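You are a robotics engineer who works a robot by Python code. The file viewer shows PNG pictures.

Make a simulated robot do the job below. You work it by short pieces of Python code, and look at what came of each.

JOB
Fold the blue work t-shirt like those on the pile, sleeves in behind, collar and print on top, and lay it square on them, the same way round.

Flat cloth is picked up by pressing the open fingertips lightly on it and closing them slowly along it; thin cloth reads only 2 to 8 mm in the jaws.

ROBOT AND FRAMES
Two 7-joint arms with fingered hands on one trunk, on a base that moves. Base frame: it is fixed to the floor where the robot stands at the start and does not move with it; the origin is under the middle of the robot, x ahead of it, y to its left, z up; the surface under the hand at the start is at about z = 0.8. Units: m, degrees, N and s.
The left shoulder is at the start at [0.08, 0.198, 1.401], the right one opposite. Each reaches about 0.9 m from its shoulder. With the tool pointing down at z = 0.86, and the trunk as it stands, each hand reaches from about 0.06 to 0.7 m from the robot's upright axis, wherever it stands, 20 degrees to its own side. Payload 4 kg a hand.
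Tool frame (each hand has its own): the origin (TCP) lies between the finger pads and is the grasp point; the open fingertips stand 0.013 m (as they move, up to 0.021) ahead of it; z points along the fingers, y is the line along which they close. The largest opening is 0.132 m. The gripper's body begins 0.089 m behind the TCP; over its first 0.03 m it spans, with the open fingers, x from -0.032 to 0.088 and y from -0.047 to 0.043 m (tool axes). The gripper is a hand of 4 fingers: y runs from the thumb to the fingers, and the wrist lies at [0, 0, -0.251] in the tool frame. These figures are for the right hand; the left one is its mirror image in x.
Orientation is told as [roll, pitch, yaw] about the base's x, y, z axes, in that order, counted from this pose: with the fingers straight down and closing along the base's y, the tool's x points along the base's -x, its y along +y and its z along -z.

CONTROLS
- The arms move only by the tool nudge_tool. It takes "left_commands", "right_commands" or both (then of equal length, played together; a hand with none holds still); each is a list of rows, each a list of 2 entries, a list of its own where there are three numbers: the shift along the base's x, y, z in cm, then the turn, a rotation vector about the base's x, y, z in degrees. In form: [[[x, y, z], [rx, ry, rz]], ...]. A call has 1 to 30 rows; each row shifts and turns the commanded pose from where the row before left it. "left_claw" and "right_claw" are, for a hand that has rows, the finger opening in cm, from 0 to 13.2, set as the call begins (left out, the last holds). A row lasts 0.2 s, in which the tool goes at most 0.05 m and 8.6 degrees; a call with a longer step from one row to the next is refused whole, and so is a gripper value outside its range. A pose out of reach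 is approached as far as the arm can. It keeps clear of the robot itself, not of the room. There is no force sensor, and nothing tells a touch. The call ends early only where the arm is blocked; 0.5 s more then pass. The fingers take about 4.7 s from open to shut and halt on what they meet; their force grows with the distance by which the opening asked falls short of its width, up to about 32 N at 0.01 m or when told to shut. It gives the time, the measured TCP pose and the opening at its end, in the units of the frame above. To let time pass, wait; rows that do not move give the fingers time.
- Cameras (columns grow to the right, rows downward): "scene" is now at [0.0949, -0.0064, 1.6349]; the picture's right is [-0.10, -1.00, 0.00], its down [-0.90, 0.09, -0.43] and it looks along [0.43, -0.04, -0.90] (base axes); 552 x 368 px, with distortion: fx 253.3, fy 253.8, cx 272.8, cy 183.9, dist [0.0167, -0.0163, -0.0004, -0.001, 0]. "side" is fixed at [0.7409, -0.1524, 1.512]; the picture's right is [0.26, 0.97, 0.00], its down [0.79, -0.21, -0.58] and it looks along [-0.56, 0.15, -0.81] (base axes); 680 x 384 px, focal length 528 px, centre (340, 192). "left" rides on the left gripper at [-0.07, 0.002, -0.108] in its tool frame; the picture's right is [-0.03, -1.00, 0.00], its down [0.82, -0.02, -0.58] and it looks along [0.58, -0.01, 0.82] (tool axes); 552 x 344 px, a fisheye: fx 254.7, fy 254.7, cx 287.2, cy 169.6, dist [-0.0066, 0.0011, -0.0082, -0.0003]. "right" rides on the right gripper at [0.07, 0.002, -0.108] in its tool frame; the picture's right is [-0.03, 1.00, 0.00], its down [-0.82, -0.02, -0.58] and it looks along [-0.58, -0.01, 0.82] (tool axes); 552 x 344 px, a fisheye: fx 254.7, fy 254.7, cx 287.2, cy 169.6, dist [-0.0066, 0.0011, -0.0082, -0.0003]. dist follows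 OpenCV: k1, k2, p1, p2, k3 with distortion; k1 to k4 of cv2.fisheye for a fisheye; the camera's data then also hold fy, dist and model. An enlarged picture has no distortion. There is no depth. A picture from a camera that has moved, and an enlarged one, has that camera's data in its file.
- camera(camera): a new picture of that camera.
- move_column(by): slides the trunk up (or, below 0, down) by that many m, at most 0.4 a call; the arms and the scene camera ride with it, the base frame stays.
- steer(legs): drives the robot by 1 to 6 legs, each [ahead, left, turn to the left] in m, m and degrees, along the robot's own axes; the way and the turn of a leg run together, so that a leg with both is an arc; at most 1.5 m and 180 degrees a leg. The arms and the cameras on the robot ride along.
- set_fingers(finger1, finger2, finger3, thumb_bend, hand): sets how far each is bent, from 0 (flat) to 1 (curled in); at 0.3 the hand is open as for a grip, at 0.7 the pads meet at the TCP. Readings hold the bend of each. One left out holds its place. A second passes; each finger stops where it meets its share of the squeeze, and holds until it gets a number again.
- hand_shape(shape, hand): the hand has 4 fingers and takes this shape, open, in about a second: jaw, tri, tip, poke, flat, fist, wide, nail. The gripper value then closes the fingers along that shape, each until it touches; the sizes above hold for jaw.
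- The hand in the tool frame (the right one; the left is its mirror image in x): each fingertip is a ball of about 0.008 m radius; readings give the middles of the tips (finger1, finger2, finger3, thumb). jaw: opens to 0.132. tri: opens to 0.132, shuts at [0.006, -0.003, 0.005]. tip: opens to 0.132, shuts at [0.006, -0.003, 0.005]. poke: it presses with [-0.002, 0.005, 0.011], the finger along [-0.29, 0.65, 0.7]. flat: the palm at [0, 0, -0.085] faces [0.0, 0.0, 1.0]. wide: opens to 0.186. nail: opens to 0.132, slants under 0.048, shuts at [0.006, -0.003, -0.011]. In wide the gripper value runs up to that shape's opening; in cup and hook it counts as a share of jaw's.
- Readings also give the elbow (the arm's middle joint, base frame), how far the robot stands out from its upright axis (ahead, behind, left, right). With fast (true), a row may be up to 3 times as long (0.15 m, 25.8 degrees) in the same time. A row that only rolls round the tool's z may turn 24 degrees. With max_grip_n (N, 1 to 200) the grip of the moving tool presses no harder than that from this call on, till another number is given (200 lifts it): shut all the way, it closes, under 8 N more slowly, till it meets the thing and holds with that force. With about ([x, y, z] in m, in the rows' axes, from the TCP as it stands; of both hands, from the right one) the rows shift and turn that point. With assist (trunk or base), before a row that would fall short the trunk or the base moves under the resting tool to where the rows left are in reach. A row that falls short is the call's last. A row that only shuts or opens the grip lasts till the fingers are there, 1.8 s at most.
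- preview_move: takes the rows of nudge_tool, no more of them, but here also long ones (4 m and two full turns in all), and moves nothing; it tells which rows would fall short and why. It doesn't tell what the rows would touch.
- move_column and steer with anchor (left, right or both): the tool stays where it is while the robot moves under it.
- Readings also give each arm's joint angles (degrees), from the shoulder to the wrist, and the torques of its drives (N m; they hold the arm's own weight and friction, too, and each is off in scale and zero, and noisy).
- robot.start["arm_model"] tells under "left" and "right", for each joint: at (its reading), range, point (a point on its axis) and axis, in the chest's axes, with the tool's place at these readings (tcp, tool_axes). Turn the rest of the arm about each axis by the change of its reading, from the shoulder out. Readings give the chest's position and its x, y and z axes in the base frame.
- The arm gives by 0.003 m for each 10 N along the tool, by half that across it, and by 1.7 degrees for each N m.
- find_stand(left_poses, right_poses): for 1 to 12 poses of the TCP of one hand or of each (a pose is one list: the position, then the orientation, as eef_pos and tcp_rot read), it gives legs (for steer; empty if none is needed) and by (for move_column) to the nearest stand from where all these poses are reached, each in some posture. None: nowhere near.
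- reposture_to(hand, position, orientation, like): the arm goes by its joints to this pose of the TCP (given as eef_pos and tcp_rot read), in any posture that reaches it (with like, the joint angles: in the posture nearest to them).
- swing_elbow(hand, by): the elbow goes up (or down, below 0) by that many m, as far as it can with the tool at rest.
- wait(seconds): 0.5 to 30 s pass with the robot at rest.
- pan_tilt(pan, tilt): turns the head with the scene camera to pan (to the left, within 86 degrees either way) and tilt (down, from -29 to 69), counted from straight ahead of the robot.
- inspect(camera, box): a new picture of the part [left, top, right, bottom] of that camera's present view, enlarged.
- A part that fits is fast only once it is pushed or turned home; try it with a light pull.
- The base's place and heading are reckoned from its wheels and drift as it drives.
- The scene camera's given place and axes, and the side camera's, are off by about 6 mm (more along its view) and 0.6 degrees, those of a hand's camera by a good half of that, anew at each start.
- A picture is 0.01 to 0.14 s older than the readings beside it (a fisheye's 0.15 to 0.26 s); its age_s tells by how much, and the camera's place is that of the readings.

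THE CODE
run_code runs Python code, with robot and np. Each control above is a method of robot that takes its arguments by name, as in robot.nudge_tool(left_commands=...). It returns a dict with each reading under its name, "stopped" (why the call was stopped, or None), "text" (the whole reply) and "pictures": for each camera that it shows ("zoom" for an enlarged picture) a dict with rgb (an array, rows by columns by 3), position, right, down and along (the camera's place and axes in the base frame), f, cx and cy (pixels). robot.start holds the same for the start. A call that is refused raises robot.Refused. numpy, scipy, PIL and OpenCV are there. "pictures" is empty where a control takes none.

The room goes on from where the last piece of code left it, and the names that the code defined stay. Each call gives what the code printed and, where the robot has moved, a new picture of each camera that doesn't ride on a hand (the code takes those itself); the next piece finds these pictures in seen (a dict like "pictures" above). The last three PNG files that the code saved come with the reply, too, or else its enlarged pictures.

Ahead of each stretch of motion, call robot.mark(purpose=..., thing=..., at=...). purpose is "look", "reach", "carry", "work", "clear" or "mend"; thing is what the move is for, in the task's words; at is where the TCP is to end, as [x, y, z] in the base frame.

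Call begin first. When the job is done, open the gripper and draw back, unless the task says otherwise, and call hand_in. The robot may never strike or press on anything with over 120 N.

Request:
begin()

```text
The code runs in /workdir/runs/start0.
t: 0.0
left_eef_pos: [0.3033, 0.0947, 0.9988]
left_tcp_rot: [0.0, 0.1, 0.0]
left_finger_gap: 0.1318
left_shape: jaw
left_bend: [0.3, 0.3, 0.3, 0.3]
left_fingertips: [[-0.0182, 0.074, 0.0051], [0.0185, 0.074, 0.005], [0.0188, -0.0746, 0.0055], [-0.0176, -0.0742, 0.0049]]
left_joint angles: [-24.8, -57.8, 78.2, 92.3, 119.8, 148.0, -125.4]
left_joint torques: [0.29, 2.79, 11.21, 6.54, 0.04, 0.05, 0.11]
left_elbow: [0.035, 0.218, 1.166]
right_eef_pos: [0.3543, -0.1593, 1.0478]
right_tcp_rot: [0.0, -0.1, 0.0]
right_finger_gap: 0.1318
right_shape: jaw
right_bend: [0.3, 0.3, 0.3, 0.3]
right_fingertips: [[0.0172, 0.0744, 0.0037], [-0.0182, 0.0745, 0.0047], [-0.0184, -0.074, 0.0052], [0.0185, -0.0746, 0.0048]]
right_joint angles: [-8.0, -54.7, 90.1, 82.7, 106.1, 163.5, 24.1]
right_joint torques: [1.02, 3.95, 12.95, 6.5, 0.06, -0.01, 0.08]
right_elbow: [0.07, -0.199, 1.188]
trunk travel left (down, up): [-0.81, 0.03]
robot x, y, heading: [-0.0037, -0.0023, -0.0]
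stands out: [0.41, 0.28, 0.33, 0.28]
chest position: [0.0009, -0.0001, 1.4003]
chest axes: [[1.0, 0.0, -0.0006], [0.0, 1.0, 0.0], [0.0006, 0.0, 1.0]]
head pan, tilt: [-5.6, 64.3]
at 0 s; pictures: scene, side
```

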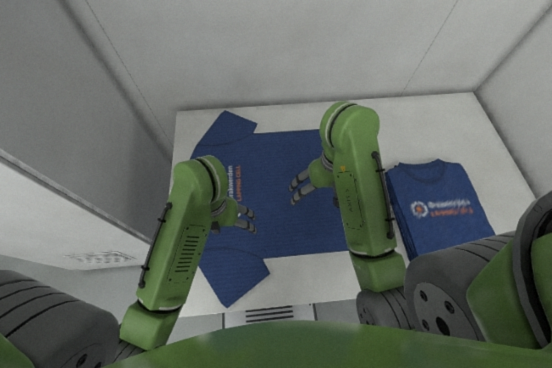

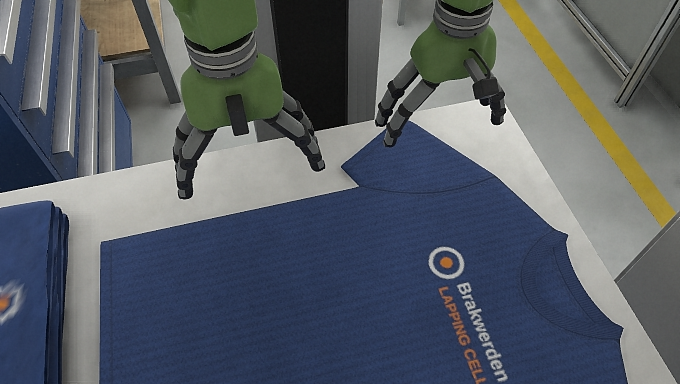

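```python
import numpy as np, cv2
from PIL import Image
print(robot.start.keys())
for k,p in robot.start['pictures'].items():
    print(k,{a:(b if a!='rgb' else b.shape) for a,b in p.items()})
print(robot.start['arm_model'])
r=robot.inspect(camera='scene',box=[150,70,552,338])
print(r['text'])
r=robot.inspect(camera='scene',box=[370,140,520,270])
r=robot.inspect(camera='side',box=[0,170,200,384])
```

```text
dict_keys(['stopped', 'text', 't', 'left_eef_pos', 'left_tcp_rot', 'left_finger_gap', 'left_shape', 'left_bend', 'left_fingertips', 'left_joint angles', 'left_joint torques', 'left_elbow', 'right_eef_pos', 'right_tcp_rot', 'right_finger_gap', 'right_shape', 'right_bend', 'right_fingertips', 'right_joint angles', 'right_joint torques', 'right_elbow', 'trunk travel left (down, up)', 'robot x, y, heading', 'stands out', 'chest position', 'chest axes', 'head pan, tilt', 'pictures', 'arm_model'])
scene {'position': array([ 0.0949, -0.0064,  1.6349]), 'right': array([-0.0976, -0.9952,  0.    ]), 'down': array([-0.8968,  0.088 , -0.4336]), 'along': array([ 0.4315, -0.0424, -0.9011]), 'f': 253.3, 'cx': 272.8, 'cy': 183.9, 'fy': 253.8, 'dist': array([ 0.0167, -0.0163, -0.0004, -0.001 ,  0.    ]), 'model': 'radial', 'age_s': 0.05, 'rgb': (368, 552, 3)}
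right {'position': array([ 0.2835, -0.1576,  1.1558]), 'right': array([ 2.530e-02,  9.997e-01, -1.000e-04]), 'down': array([ 0.8144, -0.0206,  0.58  ]), 'along': array([ 0.5798, -0.0147, -0.8147]), 'f': 254.7, 'cx': 287.2, 'cy': 169.6, 'fy': 254.7, 'dist': array([-0.0066,  0.0011, -0.0082, -0.0003]), 'model': 'fisheye', 'age_s': 0.19, 'rgb': (344, 552, 3)}
left {'position': array([0.3737, 0.0977, 1.1076]), 'right': array([ 2.670e-02, -9.997e-01, -3.000e-04]), 'down': array([-0.816 , -0.0219,  0.5778]), 'along': array([-0.5776, -0.015 , -0.8162]), 'f': 254.7, 'cx': 287.2, 'cy': 169.6, 'fy': 254.7, 'dist': array([-0.0066,  0.0011, -0.0082, -0.0003]), 'model': 'fisheye', 'age_s': 0.239, 'rgb': (344, 552, 3)}
side {'position': array([ 0.7409, -0.1524,  1.512 ]), 'right': array([0.2574, 0.9663, 0.    ]), 'down': array([ 0.7858, -0.2093, -0.5819]), 'along': array([-0.5623,  0.1498, -0.8133]), 'f': 527.5, 'cx': 340.0, 'cy': 192.0, 'age_s': 0.104, 'rgb': (384, 680, 3)}
{'left': {'at': [-24.79, -57.84, 78.2, 92.29, 119.8, 148.0, -125.36], 'range': [[-107.0, 107.0], [-66.0, 124.0], [-26.0, 95.0], [2.0, 147.0], [-164.0, 164.0], [-164.0, 164.0], [-172.0, 172.0]], 'point': [[0.0791, 0.1976, 0.1002], [0.0791, 0.1976, 0.0002], [-0.0499, 0.2572, -0.0893], [0.0339, 0.2185, -0.2342], [0.1283, 0.1749, -0.2298], [0.3021, 0.0946, -0.1498], [0.3021, 0.0947, -0.2198]], 'axis': [[-0.0006, 0.0, 1.0], [-0.4193, -0.9078, -0.0002], [-0.4193, -0.9078, -0.0002], [-0.4193, -0.9078, -0.0002], [-0.8376, 0.387, -0.3855], [-0.5015, 0.7056, 0.5007], [0.0, -0.0007, 1.0]], 'slides': [False, False, False, False, False, False, False], 'tcp': [0.3021, 0.0948, -0.4011], 'tool_axes': [[-1.0, -0.0006, 0.0], [-0.0006, 1.0, 0.0007], [0.0, 0.0007, -1.0]]}, 'right': {'at': [-7.97, -54.73, 90.13, 82.7, 106.11, 163.54,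 24.13], 'range': [[-107.0, 107.0], [-66.0, 124.0], [-26.0, 95.0], [2.0, 147.0], [-164.0, 164.0], [-164.0, 164.0], [-172.0, 172.0]], 'point': [[0.0791, -0.1975, 0.1002], [0.0791, -0.1975, 0.0002], [-0.0566, -0.2165, -0.0969], [0.0689, -0.1989, -0.2128], [0.171, -0.1846, -0.1985], [0.3522, -0.1592, -0.1007], [0.3524, -0.1592, -0.1707]], 'axis': [[0.0006, 0.0, -1.0], [0.1387, -0.9903, 0.0001], [0.1387, -0.9903, 0.0001], [0.1387, -0.9903, 0.0001], [0.8733, 0.1224, 0.4716], [0.792, 0.3534, -0.4978], [0.003, 0.0, -1.0]], 'slides': [False, False, False, False, False, False, False], 'tcp': [0.353, -0.1592, -0.352], 'tool_axes': [[-1.0, 0.0006, -0.003], [0.0006, 1.0, 0.0], [0.003, 0.0, -1.0]]}}
1.35 times; it has an f, cx and cy of its own
at 0 s; pictures: 002_zoom.png, 003_zoom.png, 004_zoom.png
```

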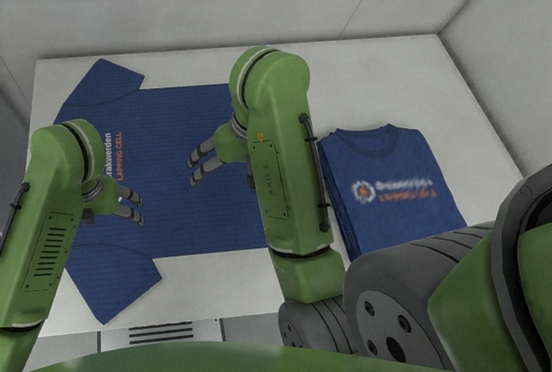

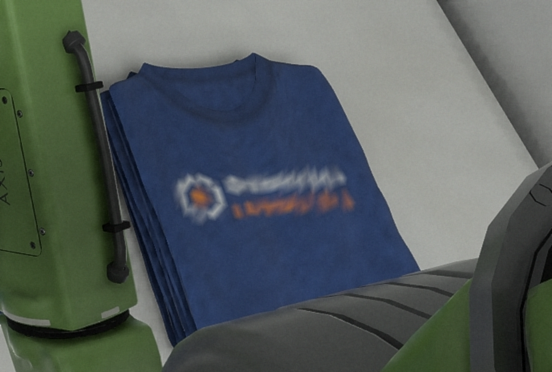

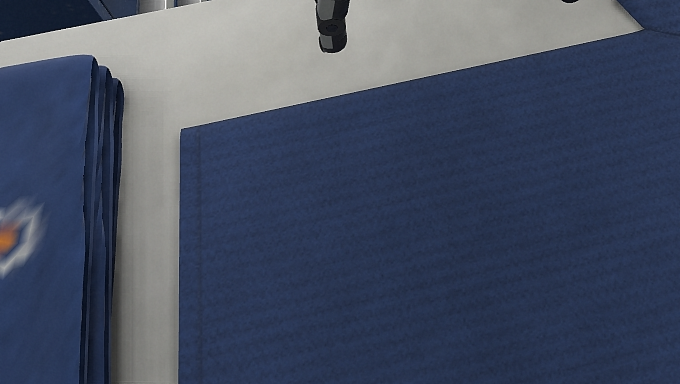

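```python
def proj(p,P):
    P=np.asarray(P,float); d=P-p['position']
    x=d@p['right']; y=d@p['down']; z=d@p['along']
    fy=p.get('fy',p['f']); m=p.get('model')
    if m=='fisheye':
        r=np.hypot(x,y); th=np.arctan2(r,z); k=p['dist']
        td=th*(1+k[0]*th**2+k[1]*th**4+k[2]*th**6+k[3]*th**8)
        s=td/np.maximum(r,1e-9); u=x*s; v=y*s
        bad=th>1.45
    else:
        zz=np.maximum(z,1e-6); u=x/zz; v=y/zz; bad=z<=0.01
        if m=='radial':
            k1,k2,p1,p2,k3=p['dist']; r2=u*u+v*v; s=1+k1*r2+k2*r2*r2+k3*r2**3
            bad=bad|(r2>2.2)
            u,v=u*s+2*p1*u*v+p2*(r2+2*u*u), v*s+p1*(r2+2*v*v)+2*p2*u*v
    U=u*p['f']+p['cx']; V=v*fy+p['cy']
    U=np.where(bad,-1e4,U)
    return np.stack([U,V],-1)
def ray(p,uv):
    fy=p.get('fy',p['f']); m=p.get('model')
    K=np.array([[p['f'],0,p['cx']],[0,fy,p['cy']],[0,0,1.]])
    pt=np.array([[uv]],float)
    if m=='fisheye': a=cv2.fisheye.undistortPoints(pt,K,np.array(p['dist'],float))[0,0]
    elif m=='radial': a=cv2.undistortPoints(pt,K,np.array(p['dist'],float))[0,0]
    else: a=[(uv[0]-p['cx'])/p['f'],(uv[1]-p['cy'])/fy]
    d=a[0]*p['right']+a[1]*p['down']+p['along']; return d/np.linalg.norm(d)
def unp(p,uv,z=0.8):
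    d=ray(p,uv); return p['position']+d*(z-p['position'][2])/d[2]
def tri(*pairs):
    A=np.zeros((3,3)); b=np.zeros(3)
    for p,uv in pairs:
        d=ray(p,uv); M=np.eye(3)-np.outer(d,d); A+=M; b+=M@p['position']
    X=np.linalg.solve(A,b)
    return X,[np.linalg.norm(np.cross(X-p['position'],ray(p,uv))) for p,uv in pairs]
def ortho(p,z=0.8,xr=(0.05,0.95),yr=(-0.95,0.6),res=0.0015,grid=True,gain=1.0):
    xs=np.arange(xr[1],xr[0],-res); ys=np.arange(yr[1],yr[0],-res)
    X,Y=np.meshgrid(xs,ys,indexing='ij')
    uv=proj(p,np.stack([X,Y,np.full_like(X,z)],-1)).astype(np.float32)
    im=cv2.remap(np.ascontiguousarray(p['rgb']),uv[...,0],uv[...,1],cv2.INTER_CUBIC)
    im=np.clip(im*gain,0,255).astype(np.uint8)
    if grid:
        o=im.copy()
        for x in np.arange(np.ceil(xr[0]*10)/10,xr[1],0.1):
            r=int(round((xr[1]-x)/res)); cv2.line(o,(0,r),(im.shape[1],r),(255,255,0),1); cv2.putText(im,'%.1f'%x,(2,r-2),0,0.45,(255,0,0),1);cv2.putText(o,'%.1f'%x,(2,r-2),0,0.45,(255,0,0),1)
        for y in np.arange(np.ceil(yr[0]*10)/10,yr[1],0.1):
            c=int(round((yr[1]-y)/res)); cv2.line(o,(c,0),(c,im.shape[0]),(255,255,0),1); cv2.putText(im,'%.1f'%y,(c+2,12),0,0.45,(255,0,0),1);cv2.putText(o,'%.1f'%y,(c+2,12),0,0.45,(255,0,0),1)
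        im=cv2.addWeighted(im,0.7,o,0.3,0)
    return im
def save(im,n): Image.fromarray(im).save(n)
S0=robot.start['pictures']
save(ortho(S0['scene'],gain=1.4),'o_scene.png'); save(ortho(S0['side'],gain=1.2),'o_side.png')
save(np.vstack([S0['left']['rgb'],S0['right']['rgb']]),'hands.png')
```

```text
at 0 s; pictures: o_scene.png, o_side.png, hands.png
```

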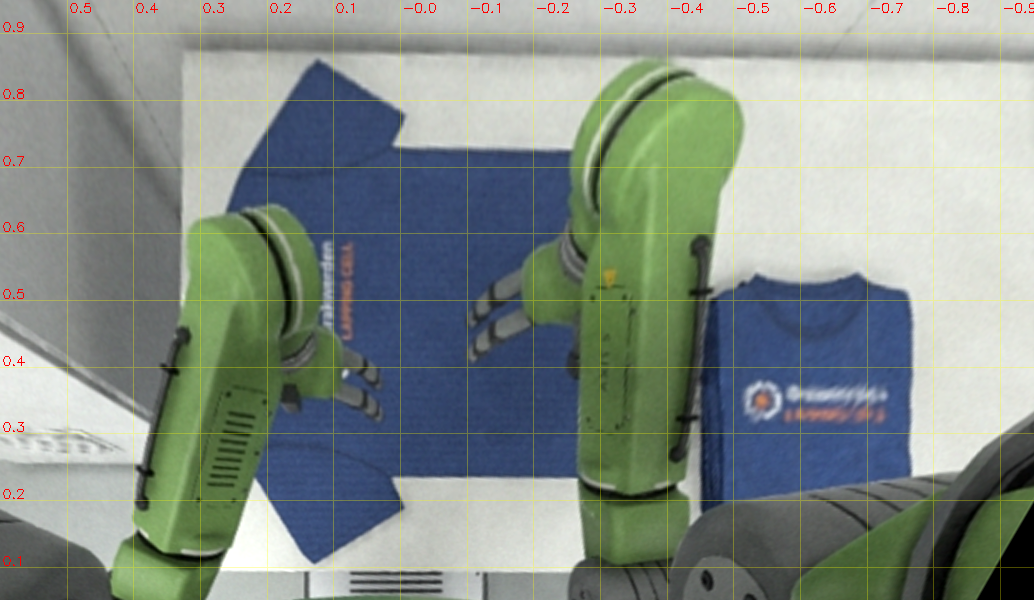

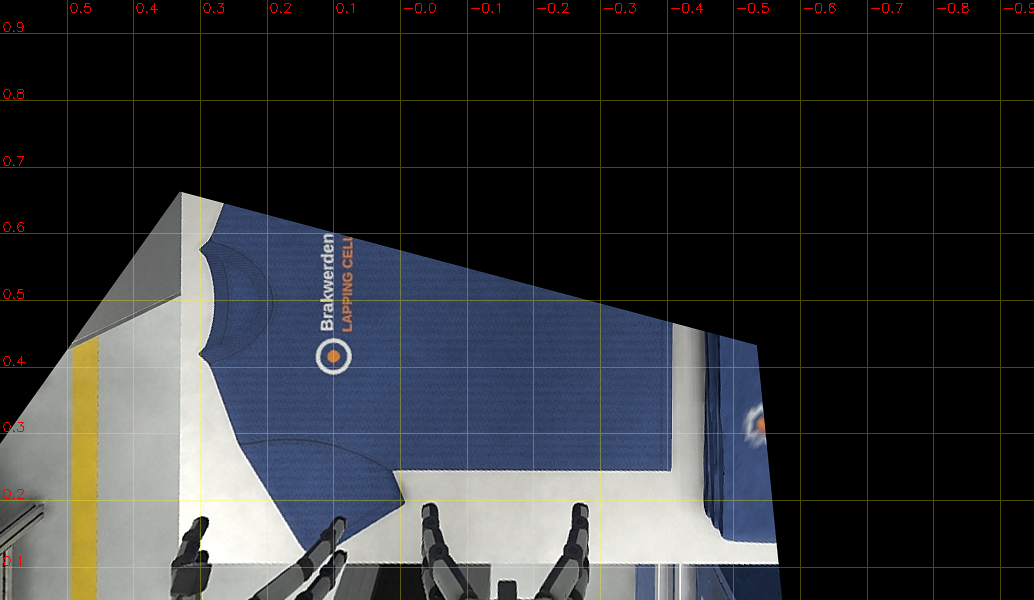

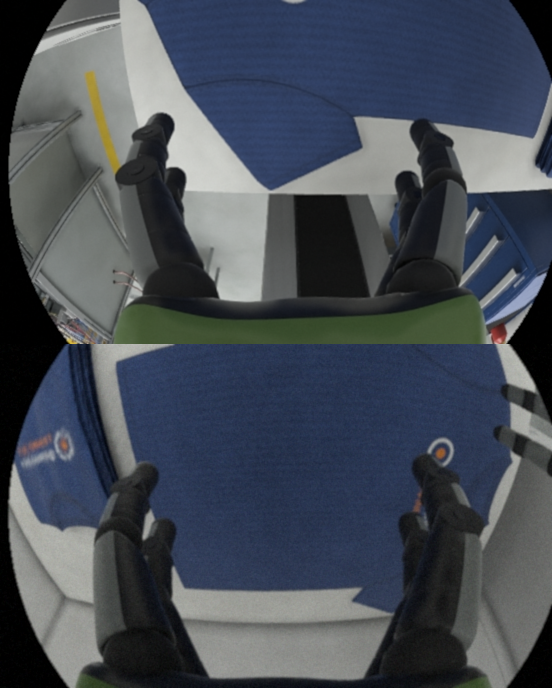

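```python
Z={}
def zoom(cam,box,name=None):
    r=robot.inspect(camera=cam,box=box); p=r['pictures']['zoom']
    if name: Z[name]=p
    return p
a=zoom('side',[330,100,530,213],'side_sleeve')
b=zoom('scene',[190,230,300,315],'scene_sleeve')
c=zoom('left',[170,70,400,210],'left_sleeve')
for p in (a,b,c): print({k:(v if k!='rgb' else v.shape) for k,v in p.items()})
```

```text
{'position': array([ 0.7409, -0.1524,  1.512 ]), 'right': array([0.2574, 0.9663, 0.    ]), 'down': array([ 0.7858, -0.2093, -0.5819]), 'along': array([-0.5623,  0.1498, -0.8133]), 'f': 1792.6, 'cx': 34.2, 'cy': 312.6, 'age_s': 0.104, 'rgb': (384, 680, 3)}
{'position': array([ 0.0949, -0.0064,  1.6349]), 'right': array([-0.0976, -0.9952,  0.    ]), 'down': array([-0.8968,  0.088 , -0.4336]), 'along': array([ 0.4315, -0.0424, -0.9011]), 'f': 1115.4, 'cx': 397.7, 'cy': -202.4, 'age_s': 0.05, 'rgb': (372, 552, 3)}
{'position': array([0.3737, 0.0977, 1.1076]), 'right': array([ 2.670e-02, -9.997e-01, -3.000e-04]), 'down': array([-0.816 , -0.0219,  0.5778]), 'along': array([-0.5776, -0.015 , -0.8162]), 'f': 535.1, 'cx': 281.9, 'cy': 349.5, 'age_s': 0.239, 'rgb': (552, 552, 3)}
at 0 s; pictures: 005_zoom.png, 006_zoom.png, 007_zoom.png
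```

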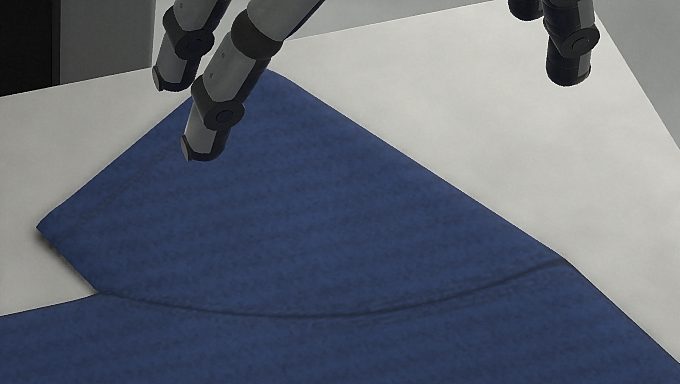

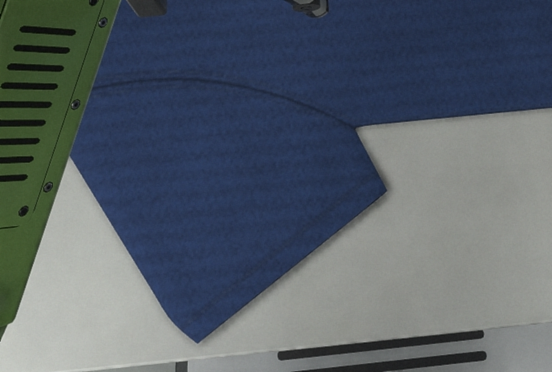

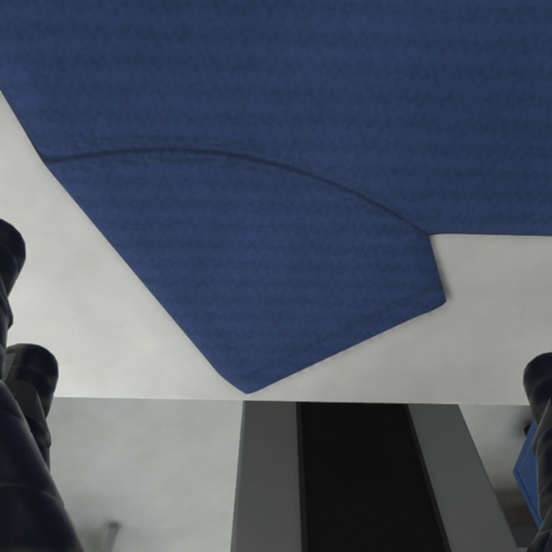

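```python
print('armpit',tri((a,(101,293)),(b,(357,127)),(c,(430,235))))
print('cuff',tri((a,(37,228)),(b,(387,190)),(c,(446,300))))
print('shoulder',tri((a,(565,260)),(c,(44,160))))
print('tip',tri((b,(198,343)),(c,(247,394))))
for pr in [((a,(101,293)),(b,(357,127))),((a,(101,293)),(c,(430,235))),((b,(357,127)),(c,(430,235)))]: print(tri(*pr))
d=zoom('side',[500,215,680,360],'side_collar')
e=zoom('side',[320,140,420,200],'side_cuff')
f=zoom('side',[10,185,140,265],'side_hem')
```

```text
armpit (array([0.23914142, 0.00902255, 0.7938078 ]), [np.float64(0.00637471919523123), np.float64(0.0051310393376924135), np.float64(0.007491475473247408)])
cuff (array([ 0.19297877, -0.0100651 ,  0.79491796]), [np.float64(0.00493603389589086), np.float64(0.005281433153284719), np.float64(0.0077533009178348215)])
shoulder (array([0.28477494, 0.23598675, 0.80016062]), [np.float64(0.0064522014015346765), np.float64(0.006452201401534838)])
tip (array([0.10350824, 0.12362171, 0.78863027]), [np.float64(0.00588373711314925), np.float64(0.005883737113149346)])
(array([0.23597184, 0.01326692, 0.78707268]), [np.float64(0.003372426850114585), np.float64(0.0033724268501145564)])
(array([0.25271671, 0.00949683, 0.81422296]), [np.float64(0.002535276767389277), np.float64(0.002535276767389327)])
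(array([0.23736358, 0.00530736, 0.78945719]), [np.float64(0.005324543422686316), np.float64(0.005324543422686329)])
at 0 s; pictures: 008_zoom.png, 009_zoom.png, 010_zoom.png
```

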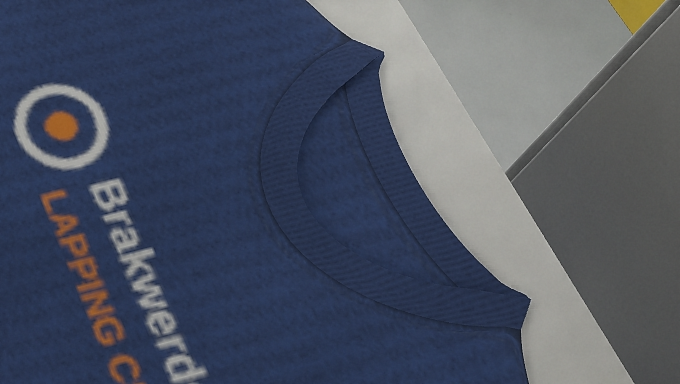

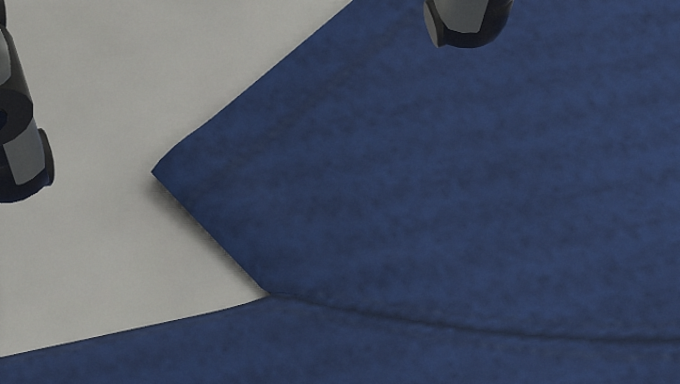

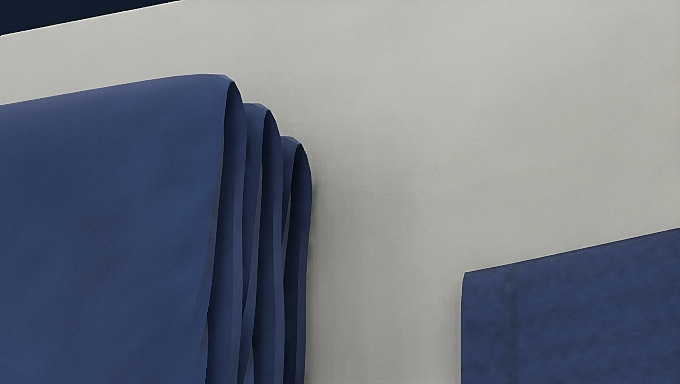

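```python
import shutil, os, scipy
print(shutil.which('gcc'),shutil.which('cc'),shutil.which('g++'),shutil.which('clang'),os.cpu_count(),scipy.__version__,np.__version__)
g=zoom('side',[0,0,340,210],'side_room')
h=zoom('left',[330,150,552,344],'left_room')
i=zoom('left',[0,0,260,344],'left_room2')
```

```text
None None None None 2 1.16.1 2.3.5
at 0 s; pictures: 011_zoom.png, 012_zoom.png, 013_zoom.png
```

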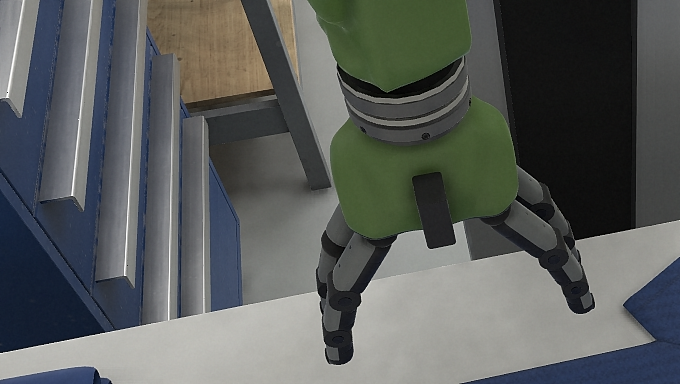

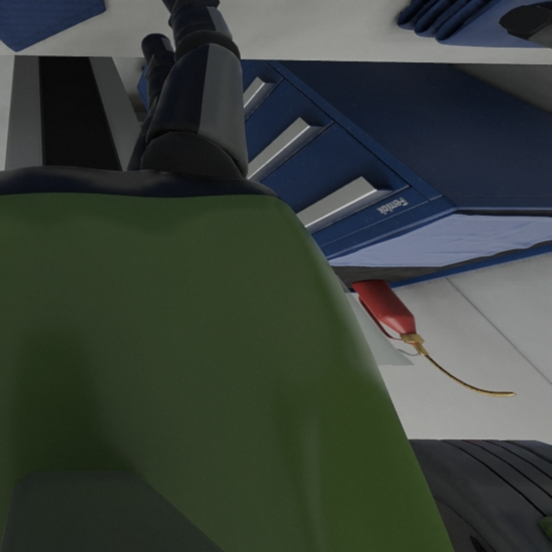

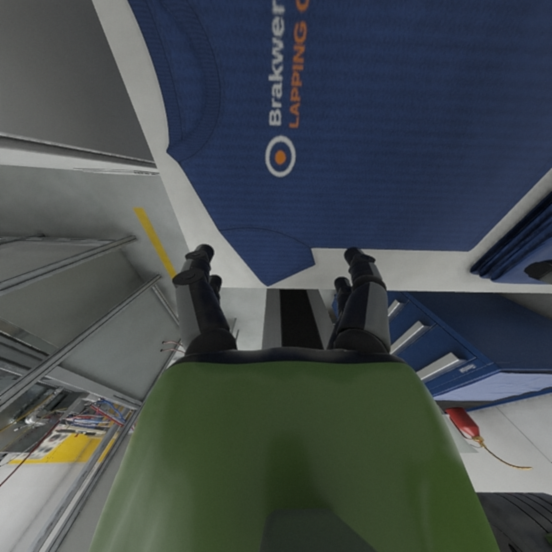

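```python
for u,v in [((385,192),(20,115)),((320,127),(82,208)),((272,83),(135,287))]:
    print(tri((h,u),(g,v)))
print('cab floor', unp(g,(240,222),0.0),unp(g,(240,222),0.12), 'leg',unp(g,(320,187),0))
j=zoom('right',[0,30,140,200],'right_pile')
k=zoom('side',[0,260,70,340],'side_logo')
l=zoom('scene',[375,150,500,262],'scene_pile')
```

```text
(array([-0.05822462, -0.50145061,  0.93007206]), [np.float64(0.0032307435347856), np.float64(0.0032307435347855135)])
(array([-0.04950664, -0.49698379,  0.81668784]), [np.float64(0.0022486765011130614), np.float64(0.0022486765011129734)])
(array([-0.04656275, -0.49348136,  0.69833629]), [np.float64(0.004017175244315731), np.float64(0.0040171752443156515)])
cab floor [-0.84080823 -0.57296987  0.        ] [-0.71527583 -0.5395913   0.12      ] leg [-0.90272709 -0.39968843  0.        ]
at 0 s; pictures: 014_zoom.png, 015_zoom.png, 016_zoom.png
```

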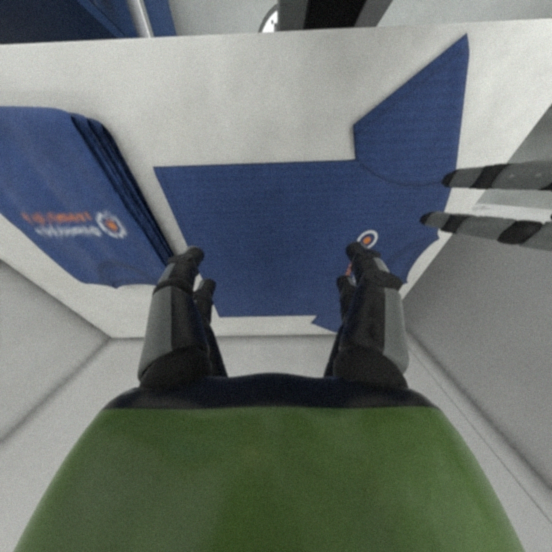

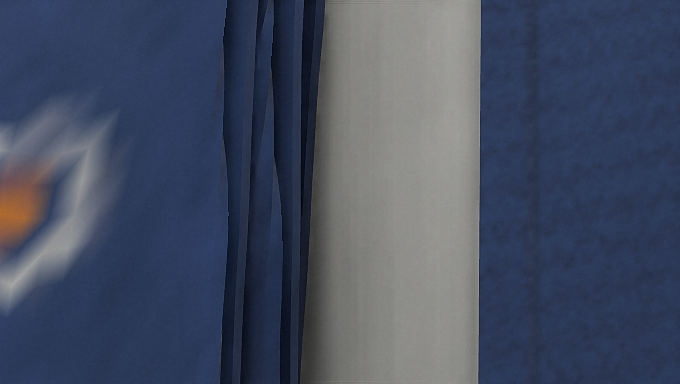

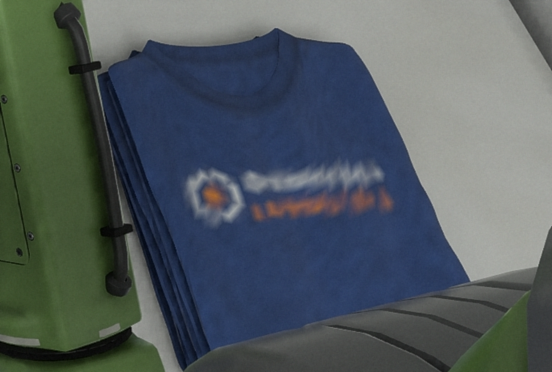

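```python
save(ortho(j,gain=1.4),'o_right.png'); save(ortho(i,gain=1.4),'o_left.png')
print('pile logo',tri((k,(14,212)),(l,(213,196)),(j,(113,225))))
print(tri((k,(14,212)),(l,(213,196))),tri((k,(14,212)),(j,(113,225))),tri((l,(213,196)),(j,(113,225))))
print('logo',tri((d,(62,125)),(i,(281,157)),(j,(367,239))))
print('hem',tri((f,(464,273)),(i,(469,250)),(j,(154,167))))
```

```text
pile logo (array([ 0.34232553, -0.51625568,  0.85099795]), [np.float64(0.0035560283947824035), np.float64(0.009918918472026108), np.float64(0.009947671090767446)])
(array([ 0.3373507 , -0.52102496,  0.83581058]), [np.float64(0.0008546866476536219), np.float64(0.0008546866476537581)]) (array([ 0.3487928 , -0.51175585,  0.86092646]), [np.float64(0.0036977752631889935), np.float64(0.0036977752631889224)]) (array([ 0.33680514, -0.50255739,  0.86825377]), [np.float64(0.009069989578491552), np.float64(0.009069989578491472)])
logo (array([0.41559999, 0.09466369, 0.8031329 ]), [np.float64(0.005914567283875403), np.float64(0.005303155208399639), np.float64(0.0009081753763243577)])
hem (array([ 0.24752784, -0.40745699,  0.80061004]), [np.float64(0.0033254464439398624), np.float64(0.004324604388055204), np.float64(0.005616550634077548)])
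at 0 s; pictures: o_right.png, o_left.png
```

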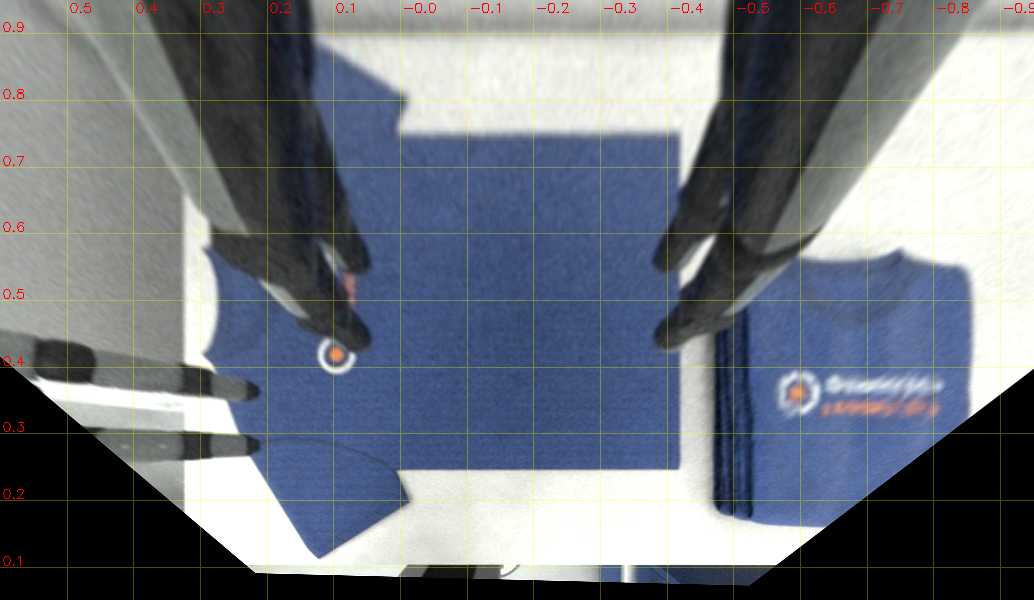

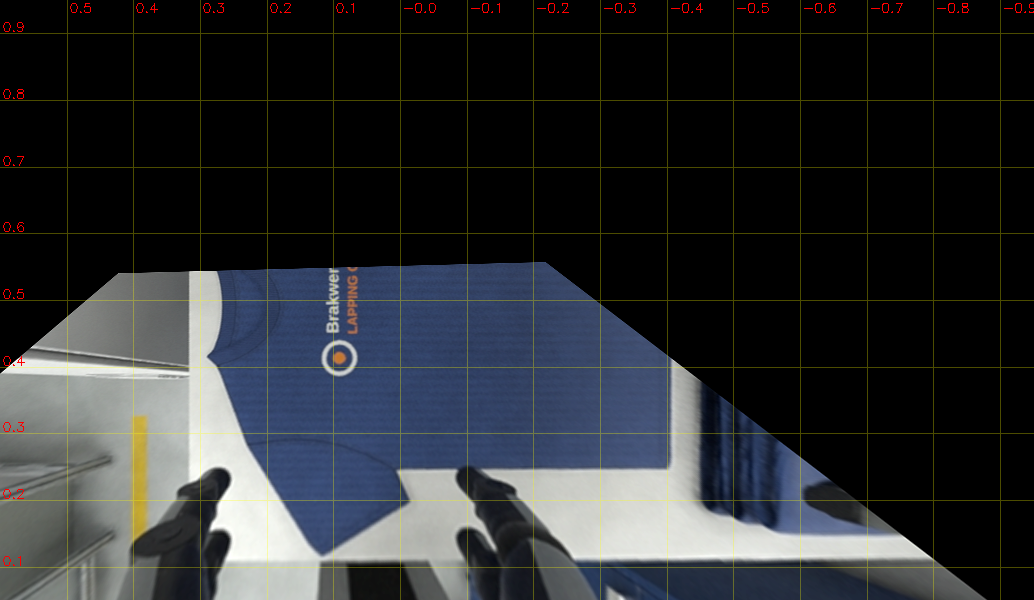

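```python
from scipy.optimize import least_squares
from scipy.spatial.transform import Rotation as Rot
from scipy.ndimage import map_coordinates, gaussian_filter
def tiles(cam,boxes): return [robot.inspect(camera=cam,box=b)['pictures']['zoom'] for b in boxes]
T0={'scene':tiles('scene',[[160,95,330,210],[170,205,340,320],[310,80,480,195],[300,190,470,305]]),
    'side':tiles('side',[[0,130,340,322],[340,90,680,282],[340,192,680,384],[0,192,340,384]]),
    'left':[i,c],'right':[j]}
# edges: name,(x,y)a,(x,y)b
V0={'hemN':(0.246,-0.408),'pitN':(0.246,0.008),'cuffN':(0.196,-0.01),'tipN':(0.112,0.125),'shN':(0.285,0.238),'nkN':(0.402,0.28),
    'hemF':(0.745,-0.41),'pitF':(0.74,0.005),'cuffF':(0.79,-0.01),'tipF':(0.87,0.125),'shF':(0.70,0.24),'nkF':(0.59,0.28),
    'tNL':(0.105,0.327),'tNR':(0.105,-0.9),'tFL':(0.88,0.327)}
E0=[('hemN','pitN'),('cuffN','tipN'),('tipN','shN'),('shN','nkN'),('hemN','hemF'),('hemF','pitF'),('cuffF','tipF'),('tipF','shF')]
def edgepts(p,A,B,z=0.8,w=0.024,n=24):
    A=np.array(A);B=np.array(B); t=(B-A)/np.linalg.norm(B-A); nn=np.array([-t[1],t[0]])
    im=p['rgb'].astype(float); out=[]
    s=np.arange(-w,w,0.0005)
    for u in np.linspace(0.12,0.88,n):
        P=A+(B-A)*u+s[:,None]*nn; uv=proj(p,np.c_[P,np.full(len(s),z)])
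        if uv.min()<2 or uv[:,0].max()>im.shape[1]-3 or uv[:,1].max()>im.shape[0]-3: continue
        col=np.stack([map_coordinates(im[...,q],[uv[:,1],uv[:,0]],order=1) for q in range(3)],-1)
        e1,e2=col[:6].mean(0),col[-6:].mean(0)
        if e1[0]>e2[0]: col=col[::-1];uv=uv[::-1];e1,e2=e2,e1
        if not(e1[2]>e1[0]*1.45 and e1[2]>e1[1]*1.2 and e2.min()>110 and np.ptp(e2)<25): continue
        rr=col[:,0]; kx=np.argmax(np.gradient(gaussian_filter(rr,1.5)))
        if col[:max(kx-8,1),0].std()>8: continue
        out.append(uv[kx])
    return out
obs=[]
for cam,ps in T0.items():
    for p in ps:
        for (A,B) in E0:
            for uv in edgepts(p,V0[A],V0[B]): obs.append((cam,A,B,ray(p,uv)))
import collections; print(collections.Counter((o[0],o[1],o[2]) for o in obs))
pts=[('logo',[('side',d,(62,125)),('left',i,(281,157)),('right',j,(367,239))]),
     ('plogo',[('side',k,(14,212)),('scene',l,(213,196)),('right',j,(113,225))]),
     ('pit',[('side',a,(101,293)),('scene',b,(357,127)),('left',c,(430,235))]),
     ('h1',[('side',g,(82,208)),('left',h,(320,127))])]
P0={'logo':[0.4156,0.0947,0.803],'plogo':[0.342,-0.516,0.85],'pit':[0.245,0.008,0.8],'h1':[-0.05,-0.497,0.817]}
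cams=['scene','side','left','right']; sig={'scene':(0.005,0.45),'side':(0.005,0.45),'left':(0.003,0.25),'right':(0.003,0.25)}
vn=[v for v in V0 if v[0]!='t' or v.startswith('tip')]
def unpack(x):
    C={cm:(x[6*q:6*q+3],Rot.from_rotvec(x[6*q+3:6*q+6]).as_matrix()) for q,cm in enumerate(cams)}
    z=x[24]; V={v:x[25+2*q:27+2*q] for q,v in enumerate(vn)}; o=25+2*len(vn)
    P={v:x[o+3*q:o+3*q+3] for q,v in enumerate(P0)}
    return C,z,V,P
def res(x):
    C,z,V,P=unpack(x); r=[]
    for cm,A,B,dd in obs:
        o=S0[cm]['position']+C[cm][0]; dv=C[cm][1]@dd; X=(o+dv*(z-o[2])/dv[2])[:2]
        t=V[B]-V[A]; t=t/np.linalg.norm(t); r.append((t[0]*(X-V[A])[1]-t[1]*(X-V[A])[0])/0.003)
    for nme,ob in pts:
        for cm,p,uv in ob:
            o=S0[cm]['position']+C[cm][0]; r+=list(np.cross(P[nme]-o,C[cm][1]@ray(p,uv))/0.0015)
    r.append((P['logo'][2]-z)/0.001); r.append((P['pit'][2]-z)/0.001)
    for q,cm in enumerate(cams):
        r+=list(x[6*q:6*q+3]/sig[cm][0])+list(x[6*q+3:6*q+6]/np.radians(sig[cm][1]))
    for v in vn: r+=list((V[v]-V0[v])/0.05)
    return np.array(r)
x0=np.r_[np.zeros(24),0.8,np.concatenate([V0[v] for v in vn]),np.concatenate(list(P0.values()))]
sol=least_squares(res,x0,loss='soft_l1',x_scale=0.01)
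CC,zc,V,P=unpack(sol.x)
np.set_printoptions(precision=4,suppress=True,linewidth=150)
print('z',zc,np.sqrt(np.linalg.inv(sol.jac.T@sol.jac)[24,24]),np.std(sol.fun[:len(obs)])*3)
for cm in cams: print(cm,CC[cm][0],np.degrees(Rot.from_matrix(CC[cm][1]).as_rotvec()))
print(V,P)
save(np.zeros((8,8,3),np.uint8),'x.png')
```

```text
Counter({('left', 'tipN', 'shN'): 48, ('left', 'cuffN', 'tipN'): 43, ('side', 'hemN', 'pitN'): 41, ('side', 'shN', 'nkN'): 37, ('scene', 'hemN', 'pitN'): 25, ('scene', 'tipF', 'shF'): 24, ('scene', 'cuffN', 'tipN'): 24, ('left', 'shN', 'nkN'): 24, ('right', 'hemN', 'pitN'): 24, ('right', 'cuffN', 'tipN'): 24, ('right', 'tipN', 'shN'): 24, ('side', 'tipN', 'shN'): 23, ('left', 'hemN', 'pitN'): 20, ('right', 'cuffF', 'tipF'): 20, ('scene', 'cuffF', 'tipF'): 19, ('scene', 'hemF', 'pitF'): 18, ('scene', 'tipN', 'shN'): 18, ('side', 'hemN', 'hemF'): 14, ('right', 'hemF', 'pitF'): 13, ('side', 'cuffN', 'tipN'): 11, ('right', 'hemN', 'hemF'): 9, ('right', 'shN', 'nkN'): 8, ('left', 'hemN', 'hemF'): 6})
z 0.8012167889794939 0.005785818906431786 0.5429887958179821
scene [ 0.0052 -0.0041  0.0003] [-0.3934 -0.4573  0.0936]
side [-0.0002 -0.0012 -0.0008] [-0.4613  0.0572  0.1862]
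left [-0.0003  0.0015  0.004 ] [-0.2869 -0.2353 -0.0562]
right [-0.001   0.0004 -0.0033] [-0.0385 -0.0381 -0.0244]
{'hemN': array([ 0.2451, -0.4148]), 'pitN': array([0.2459, 0.008 ]), 'cuffN': array([ 0.1943, -0.011 ]), 'tipN': array([0.1103, 0.1238]), 'shN': array([0.2822, 0.231 ]), 'nkN': array([0.4036, 0.2756]), 'hemF': array([ 0.7405, -0.4172]), 'pitF': array([0.7424, 0.005 ]), 'cuffF': array([ 0.7959, -0.0137]), 'tipF': array([0.8802, 0.1201]), 'shF': array([0.6978, 0.2365]), 'nkF': array([0.59, 0.28])} {'logo': array([0.4151, 0.0918, 0.8012]), 'plogo': array([ 0.3466, -0.5214,  0.8538]), 'pit': array([0.2449, 0.0029, 0.8012]), 'h1': array([-0.0579, -0.5092,  0.8158])}
at 0 s; pictures: x.png
```

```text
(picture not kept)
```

```python
def fix(p,cam):
    q=dict(p); dp,R=CC[cam]
    if cam!='side':
        A0=np.array([S0[cam][n] for n in('right','down','along')]).T; A=np.array([p[n] for n in('right','down','along')]).T
        M=A@np.linalg.inv(A0); dp=M@dp; R=M@R@np.linalg.inv(M)
    q['position']=p['position']+dp
    for n in('right','down','along'): q[n]=R@p[n]
    return q
kw=dict(z=0.854,xr=(0.08,0.6),yr=(-0.85,-0.38),res=0.001,gain=1.5)
k2=zoom('side',[0,180,340,384])
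save(np.hstack([ortho(fix(l,'scene'),**kw),ortho(fix(j,'right'),**kw),ortho(fix(k2,'side'),**kw)]),'pile.png')
kw=dict(z=0.801,xr=(0.08,0.7),yr=(-0.1,0.37),res=0.001,gain=1.5)
save(np.hstack([ortho(fix(i,'left'),**kw),ortho(fix(S0['side'],'side'),**kw)]),'collar.png')
```

```text
at 0 s; pictures: pile.png, collar.png
```

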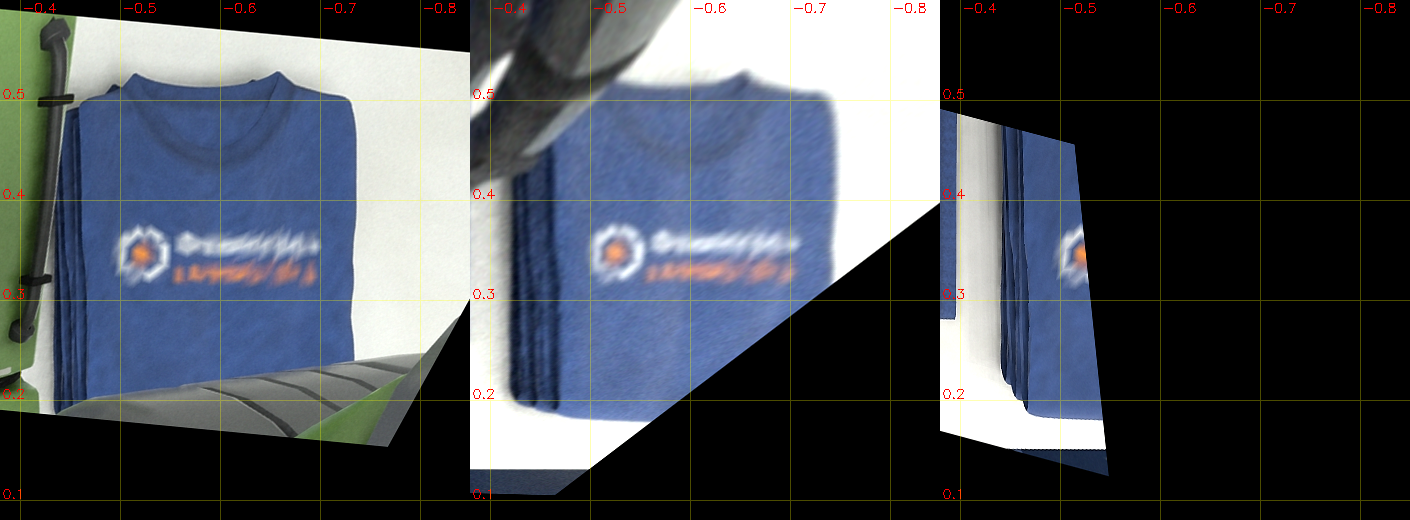

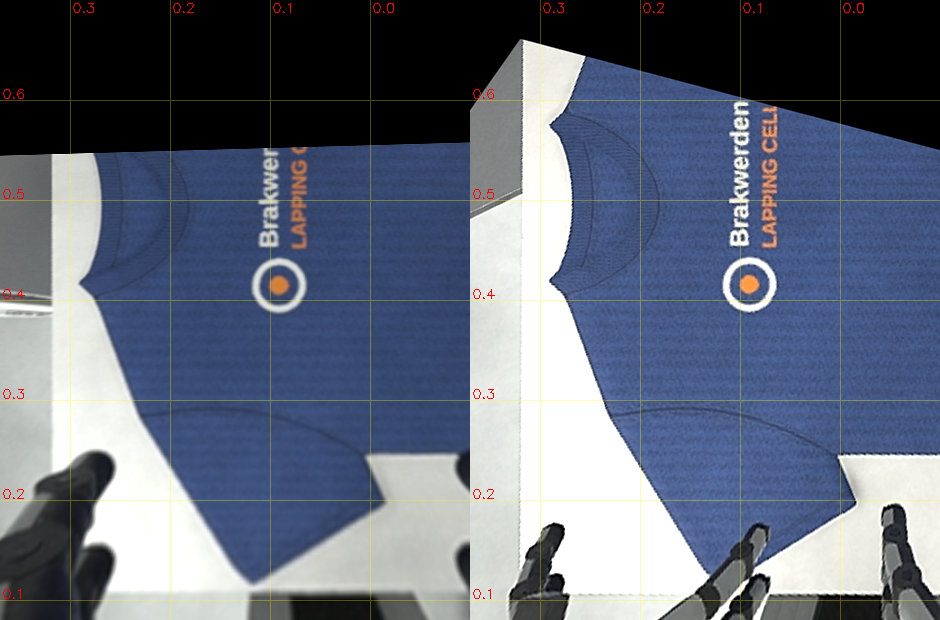

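```python
from scipy.interpolate import PchipInterpolator, CubicSpline
R0=np.diag([-1.,1,-1])
def RM(rpy): return Rot.from_euler('xyz',rpy,degrees=True)
last=robot.start
cmd={s:[np.array(last[s+'_eef_pos'],float),RM(last[s+'_tcp_rot'])] for s in('left','right')}
def sync(r,sides=('left','right')):
    for s in sides: cmd[s]=[np.array(r[s+'_eef_pos'],float),RM(r[s+'_tcp_rot'])]
def path(s,wps,n,ease=True,start=None,ts=None):
    """wps: list of (pos,Rotation or rpy); returns n poses on a smooth path from the commanded pose"""
    p0,r0=start or cmd[s]
    Ps=[np.array(p0)]+[np.array(w[0],float) for w in wps]
    Rs=[r0]+[w[1] if isinstance(w[1],Rot) else RM(w[1]) for w in wps]
    if ts is None:
        dl=[max(np.linalg.norm(Ps[q+1]-Ps[q]),(Rs[q+1]*Rs[q].inv()).magnitude()*0.2,1e-6) for q in range(len(wps))]
        ts=np.r_[0,np.cumsum(dl)]/np.sum(dl)
    u=np.arange(1,n+1)/n
    if ease:
        w=np.minimum(1,np.minimum(np.arange(n)+0.7,n-np.arange(n)-0.3)/min(3,n/2)); u=np.cumsum(w)/w.sum()
    u=np.clip(u,0,ts[-1])
    pp=PchipInterpolator(ts,np.array(Ps))(u)
    from scipy.spatial.transform import Slerp
    rr=Slerp(ts,Rot.concatenate(Rs))(u)
    return [(pp[q],rr[q]) for q in range(n)]
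def rows(s,poses,start=None):
    p,r=start or cmd[s]; out=[]
    for pp,rr in poses:
        out.append([[float(v) for v in (pp-p)*100],[float(v) for v in (rr*r.inv()).as_rotvec(degrees=True)]]); p,r=pp,rr
    return out
def show(r,full=False):
    print('t',r['t'],'stopped',r['stopped'])
    for s in('left','right'):
        print(s,r[s+'_eef_pos'],r[s+'_tcp_rot'],'gap',r[s+'_finger_gap'],'err mm',np.round((np.array(r[s+'_eef_pos'])-cmd[s][0])*1000,1))
        if full: print('   q',r[s+'_joint angles'],'tau',r[s+'_joint torques'],'elbow',r[s+'_elbow'],'\n   tips',r[s+'_fingertips'],r[s+'_bend'])
def go(L=None,R=None,lc=None,rc=None,full=False,**kw):
    global last
    if L is not None: kw['left_commands']=rows('left',L)
    if R is not None: kw['right_commands']=rows('right',R)
    if lc is not None: kw['left_claw']=lc
    if rc is not None: kw['right_claw']=rc
    r=robot.nudge_tool(**kw)
    if L is not None: cmd['left']=list(L[-1])
    if R is not None: cmd['right']=list(R[-1])
    last=r; show(r,full)
    if r['stopped']: print(r['text'])
    return r
def prev(L=None,R=None):
    kw={}
    if L is not None: kw['left_commands']=rows('left',L)
    if R is not None: kw['right_commands']=rows('right',R)
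    r=robot.preview_move(**kw); print(r['text']); return r
def W(*a): return [(np.array(p,float),r if isinstance(r,Rot) else RM(r)) for p,r in a]
def tilt(yaw,ty=0,tx=0): return Rot.from_euler('x',tx,degrees=True)*Rot.from_euler('y',ty,degrees=True)*RM([0,0,yaw])
yl,yr_=0.218,-0.385
seq=[(0.353,0.815,0),(0.47,1.05,0),(0.27,0.825,-35),(0.25,0.88,-20),(0.53,0.815,0),(0.30,1.04,0),(0.52,0.825,25)]
prev(W(*[((x,yl,z),tilt(90,t)) for x,z,t in seq]),W(*[((x,yr_,z),tilt(90,t)) for x,z,t in seq]))
print(tilt(90,-35).as_matrix()@R0)
```

```text
left hand would fall short: row 3, 4, 5 (row 3: the arm would meet the robot's body; short by 0.117 m and 14.0 degrees; another posture of the arm reaches the last pose; with assist the robot looks for a place from which the rows are in reach)
right hand would fall short: row 1, 3, 4, 6, 7 (row 1: the arm would meet the robot's body; short by 0.226 m and 62.0 degrees; the last pose is in reach with the trunk moved by -0.05 m; with assist the robot looks for a place from which the rows are in reach)
left fingertips at the last pose, as now bent (base frame): [[0.45, 0.236, 0.852], [0.45, 0.2, 0.852], [0.584, 0.2, 0.789], [0.584, 0.236, 0.789]]
right fingertips at the last pose, as now bent (base frame): [[0.45, -0.403, 0.852], [0.45, -0.367, 0.852], [0.584, -0.367, 0.79], [0.584, -0.403, 0.79]]
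[[-0.     -0.8192  0.5736]
 [-1.      0.     -0.    ]
 [-0.     -0.5736 -0.8192]]
at 0 s; pictures: scene, side
```

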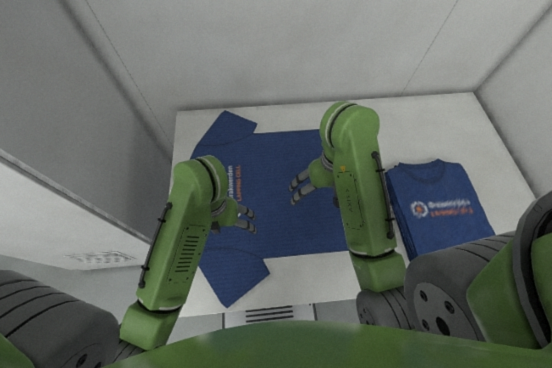

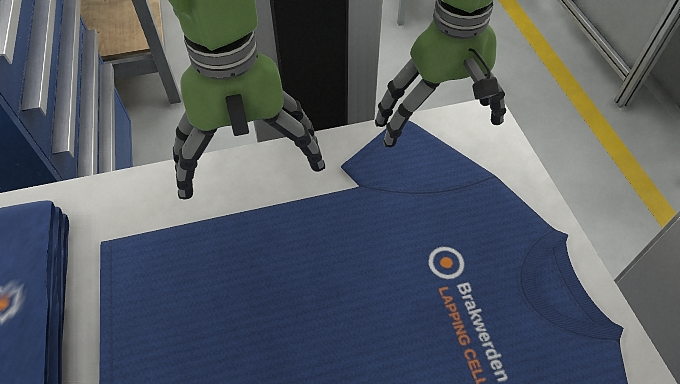

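```python
def pv(L=None,R=None,startL=None,startR=None):
    kw={}
    if L is not None: kw['left_commands']=rows('left',L,startL)
    if R is not None: kw['right_commands']=rows('right',R,startR)
    r=robot.preview_move(**kw)
    return ' | '.join(t for t in r['text'].split('\n') if 'fingertips' not in t)
r=robot.preview_move(right_commands=[[[0,-22,-22],[0,0,0]]]); print({k:v for k,v in r.items() if k!='pictures'})
for yaw in (0,90,-90):
    for x in (0.27,0.353,0.45,0.53,0.63):
        print('R',yaw,x,pv(R=W(((x,yr_,0.815),tilt(yaw)))))
for yaw in (90,-90):
    for x in (0.27,0.353,0.45,0.53,0.63):
        print('L',yaw,x,pv(L=W(((x,yl,0.815),tilt(yaw)))))
```

```text
{'stopped': None, 'text': "right hand would fall short: row 1 (row 1: the arm would meet the robot's body; short by 0.213 m and 0.0 degrees; another posture of the arm reaches the last pose; with assist the robot looks for a place from which the rows are in reach)\nright fingertips at the last pose, as now bent (base frame): [[0.336, -0.305, 0.823], [0.372, -0.305, 0.823], [0.372, -0.453, 0.823], [0.336, -0.453, 0.823]]", 'right hand would fall short': "row 1 (row 1: the arm would meet the robot's body; short by 0.213 m and 0.0 degrees; another posture of the arm reaches the last pose; with assist the robot looks for a place from which the rows are in reach)", 'right fingertips at the last pose, as now bent (base frame)': [[0.336, -0.305, 0.823], [0.372, -0.305, 0.823], [0.372, -0.453, 0.823], [0.336, -0.453, 0.823]]}
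R 0 0.27 right hand would fall short: row 1 (row 1: the arm would meet the robot's body; short by 0.238 m and 0.0 degrees; another posture of the arm reaches the last pose; with assist the robot looks for a place from which the rows are in reach)
R 0 0.353 right hand would fall short: row 1 (row 1: the arm would meet the robot's body; short by 0.224 m and 0.0 degrees; another posture of the arm reaches the last pose; with assist the robot looks for a place from which the rows are in reach)
R 0 0.45 every row is in reach
R 0 0.53 every row is in reach
R 0 0.63 right hand would fall short: row 1 (row 1: the arm is stretched; short by 0.023 m and 0.0 degrees; the last pose is in reach with the trunk moved by -0.05 m; with assist the robot looks for a place from which the rows are in reach)
R 90 0.27 right hand would fall short: row 1 (row 1: the arm would meet the robot's body; short by 0.24 m and 64.0 degrees; another posture of the arm reaches the last pose; with assist the robot looks for a place from which the rows are in reach)
R 90 0.353 right hand would fall short: row 1 (row 1: the arm would meet the robot's body; short by 0.226 m and 62.0 degrees; another posture of the arm reaches the last pose; with assist the robot looks for a place from which the rows are in reach)
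R 90 0.45 right hand would fall short: row 1 (row 1: the arm would meet the robot's body; short by 0.224 m and 59.0 degrees; another posture of the arm reaches the last pose; with assist the robot looks for a place from which the rows are in reach)
R 90 0.53 every row is in reach
R 90 0.63 right hand would fall short: row 1 (row 1: the arm is stretched; short by 0.024 m and 5.0 degrees; the last pose is in reach with the trunk moved by -0.05 m; with assist the robot looks for a place from which the rows are in reach)
R -90 0.27 right hand would fall short: row 1 (row 1: the arm would meet the robot's body; short by 0.236 m and 63.0 degrees; another posture of the arm reaches the last pose; with assist the robot looks for a place from which the rows are in reach)
R -90 0.353 right hand would fall short: row 1 (row 1: the arm would meet the robot's body; short by 0.222 m and 61.0 degrees; another posture of the arm reaches the last pose; with assist the robot looks for a place from which the rows are in reach)
R -90 0.45 every row is in reach
R -90 0.53 every row is in reach
R -90 0.63 right hand would fall short: row 1 (row 1: the arm is stretched; short by 0.024 m and 5.0 degrees; the last pose is in reach with the trunk moved by -0.05 m; with assist the robot looks for a place from which the rows are in reach)
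L 90 0.27 every row is in reach
L 90 0.353 every row is in reach
L 90 0.45 every row is in reach
L 90 0.53 every row is in reach
L 90 0.63 every row is in reach
L -90 0.27 left hand would fall short: row 1 (row 1: joint 2, 7 at its end (1 is at the shoulder); short by 0.087 m and 35.0 degrees; another posture of the arm reaches the last pose; with assist the robot looks for a place from which the rows are in reach)
L -90 0.353 left hand would fall short: row 1 (row 1: joint 2, 3, 7 at its end (1 is at the shoulder); short by 0.082 m and 33.0 degrees; another posture of the arm reaches the last pose; with assist the robot looks for a place from which the rows are in reach)
L -90 0.45 left hand would fall short: row 1 (row 1: joint 3, 7 at its end (1 is at the shoulder); short by 0.101 m and 35.0 degrees; another posture of the arm reaches the last pose; with assist the robot looks for a place from which the rows are in reach)
L -90 0.53 left hand would fall short: row 1 (row 1: joint 3, 7 at its end (1 is at the shoulder); short by 0.115 m and 34.0 degrees; another posture of the arm reaches the last pose; with assist the robot looks for a place from which the rows are in reach)
L -90 0.63 left hand would fall short: row 1 (row 1: joint 4, 7 at its end (1 is at the shoulder); short by 0.139 m and 32.0 degrees; another posture of the arm reaches the last pose; with assist the robot looks for a place from which the rows are in reach)
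at 0 s; pictures: scene, side
```

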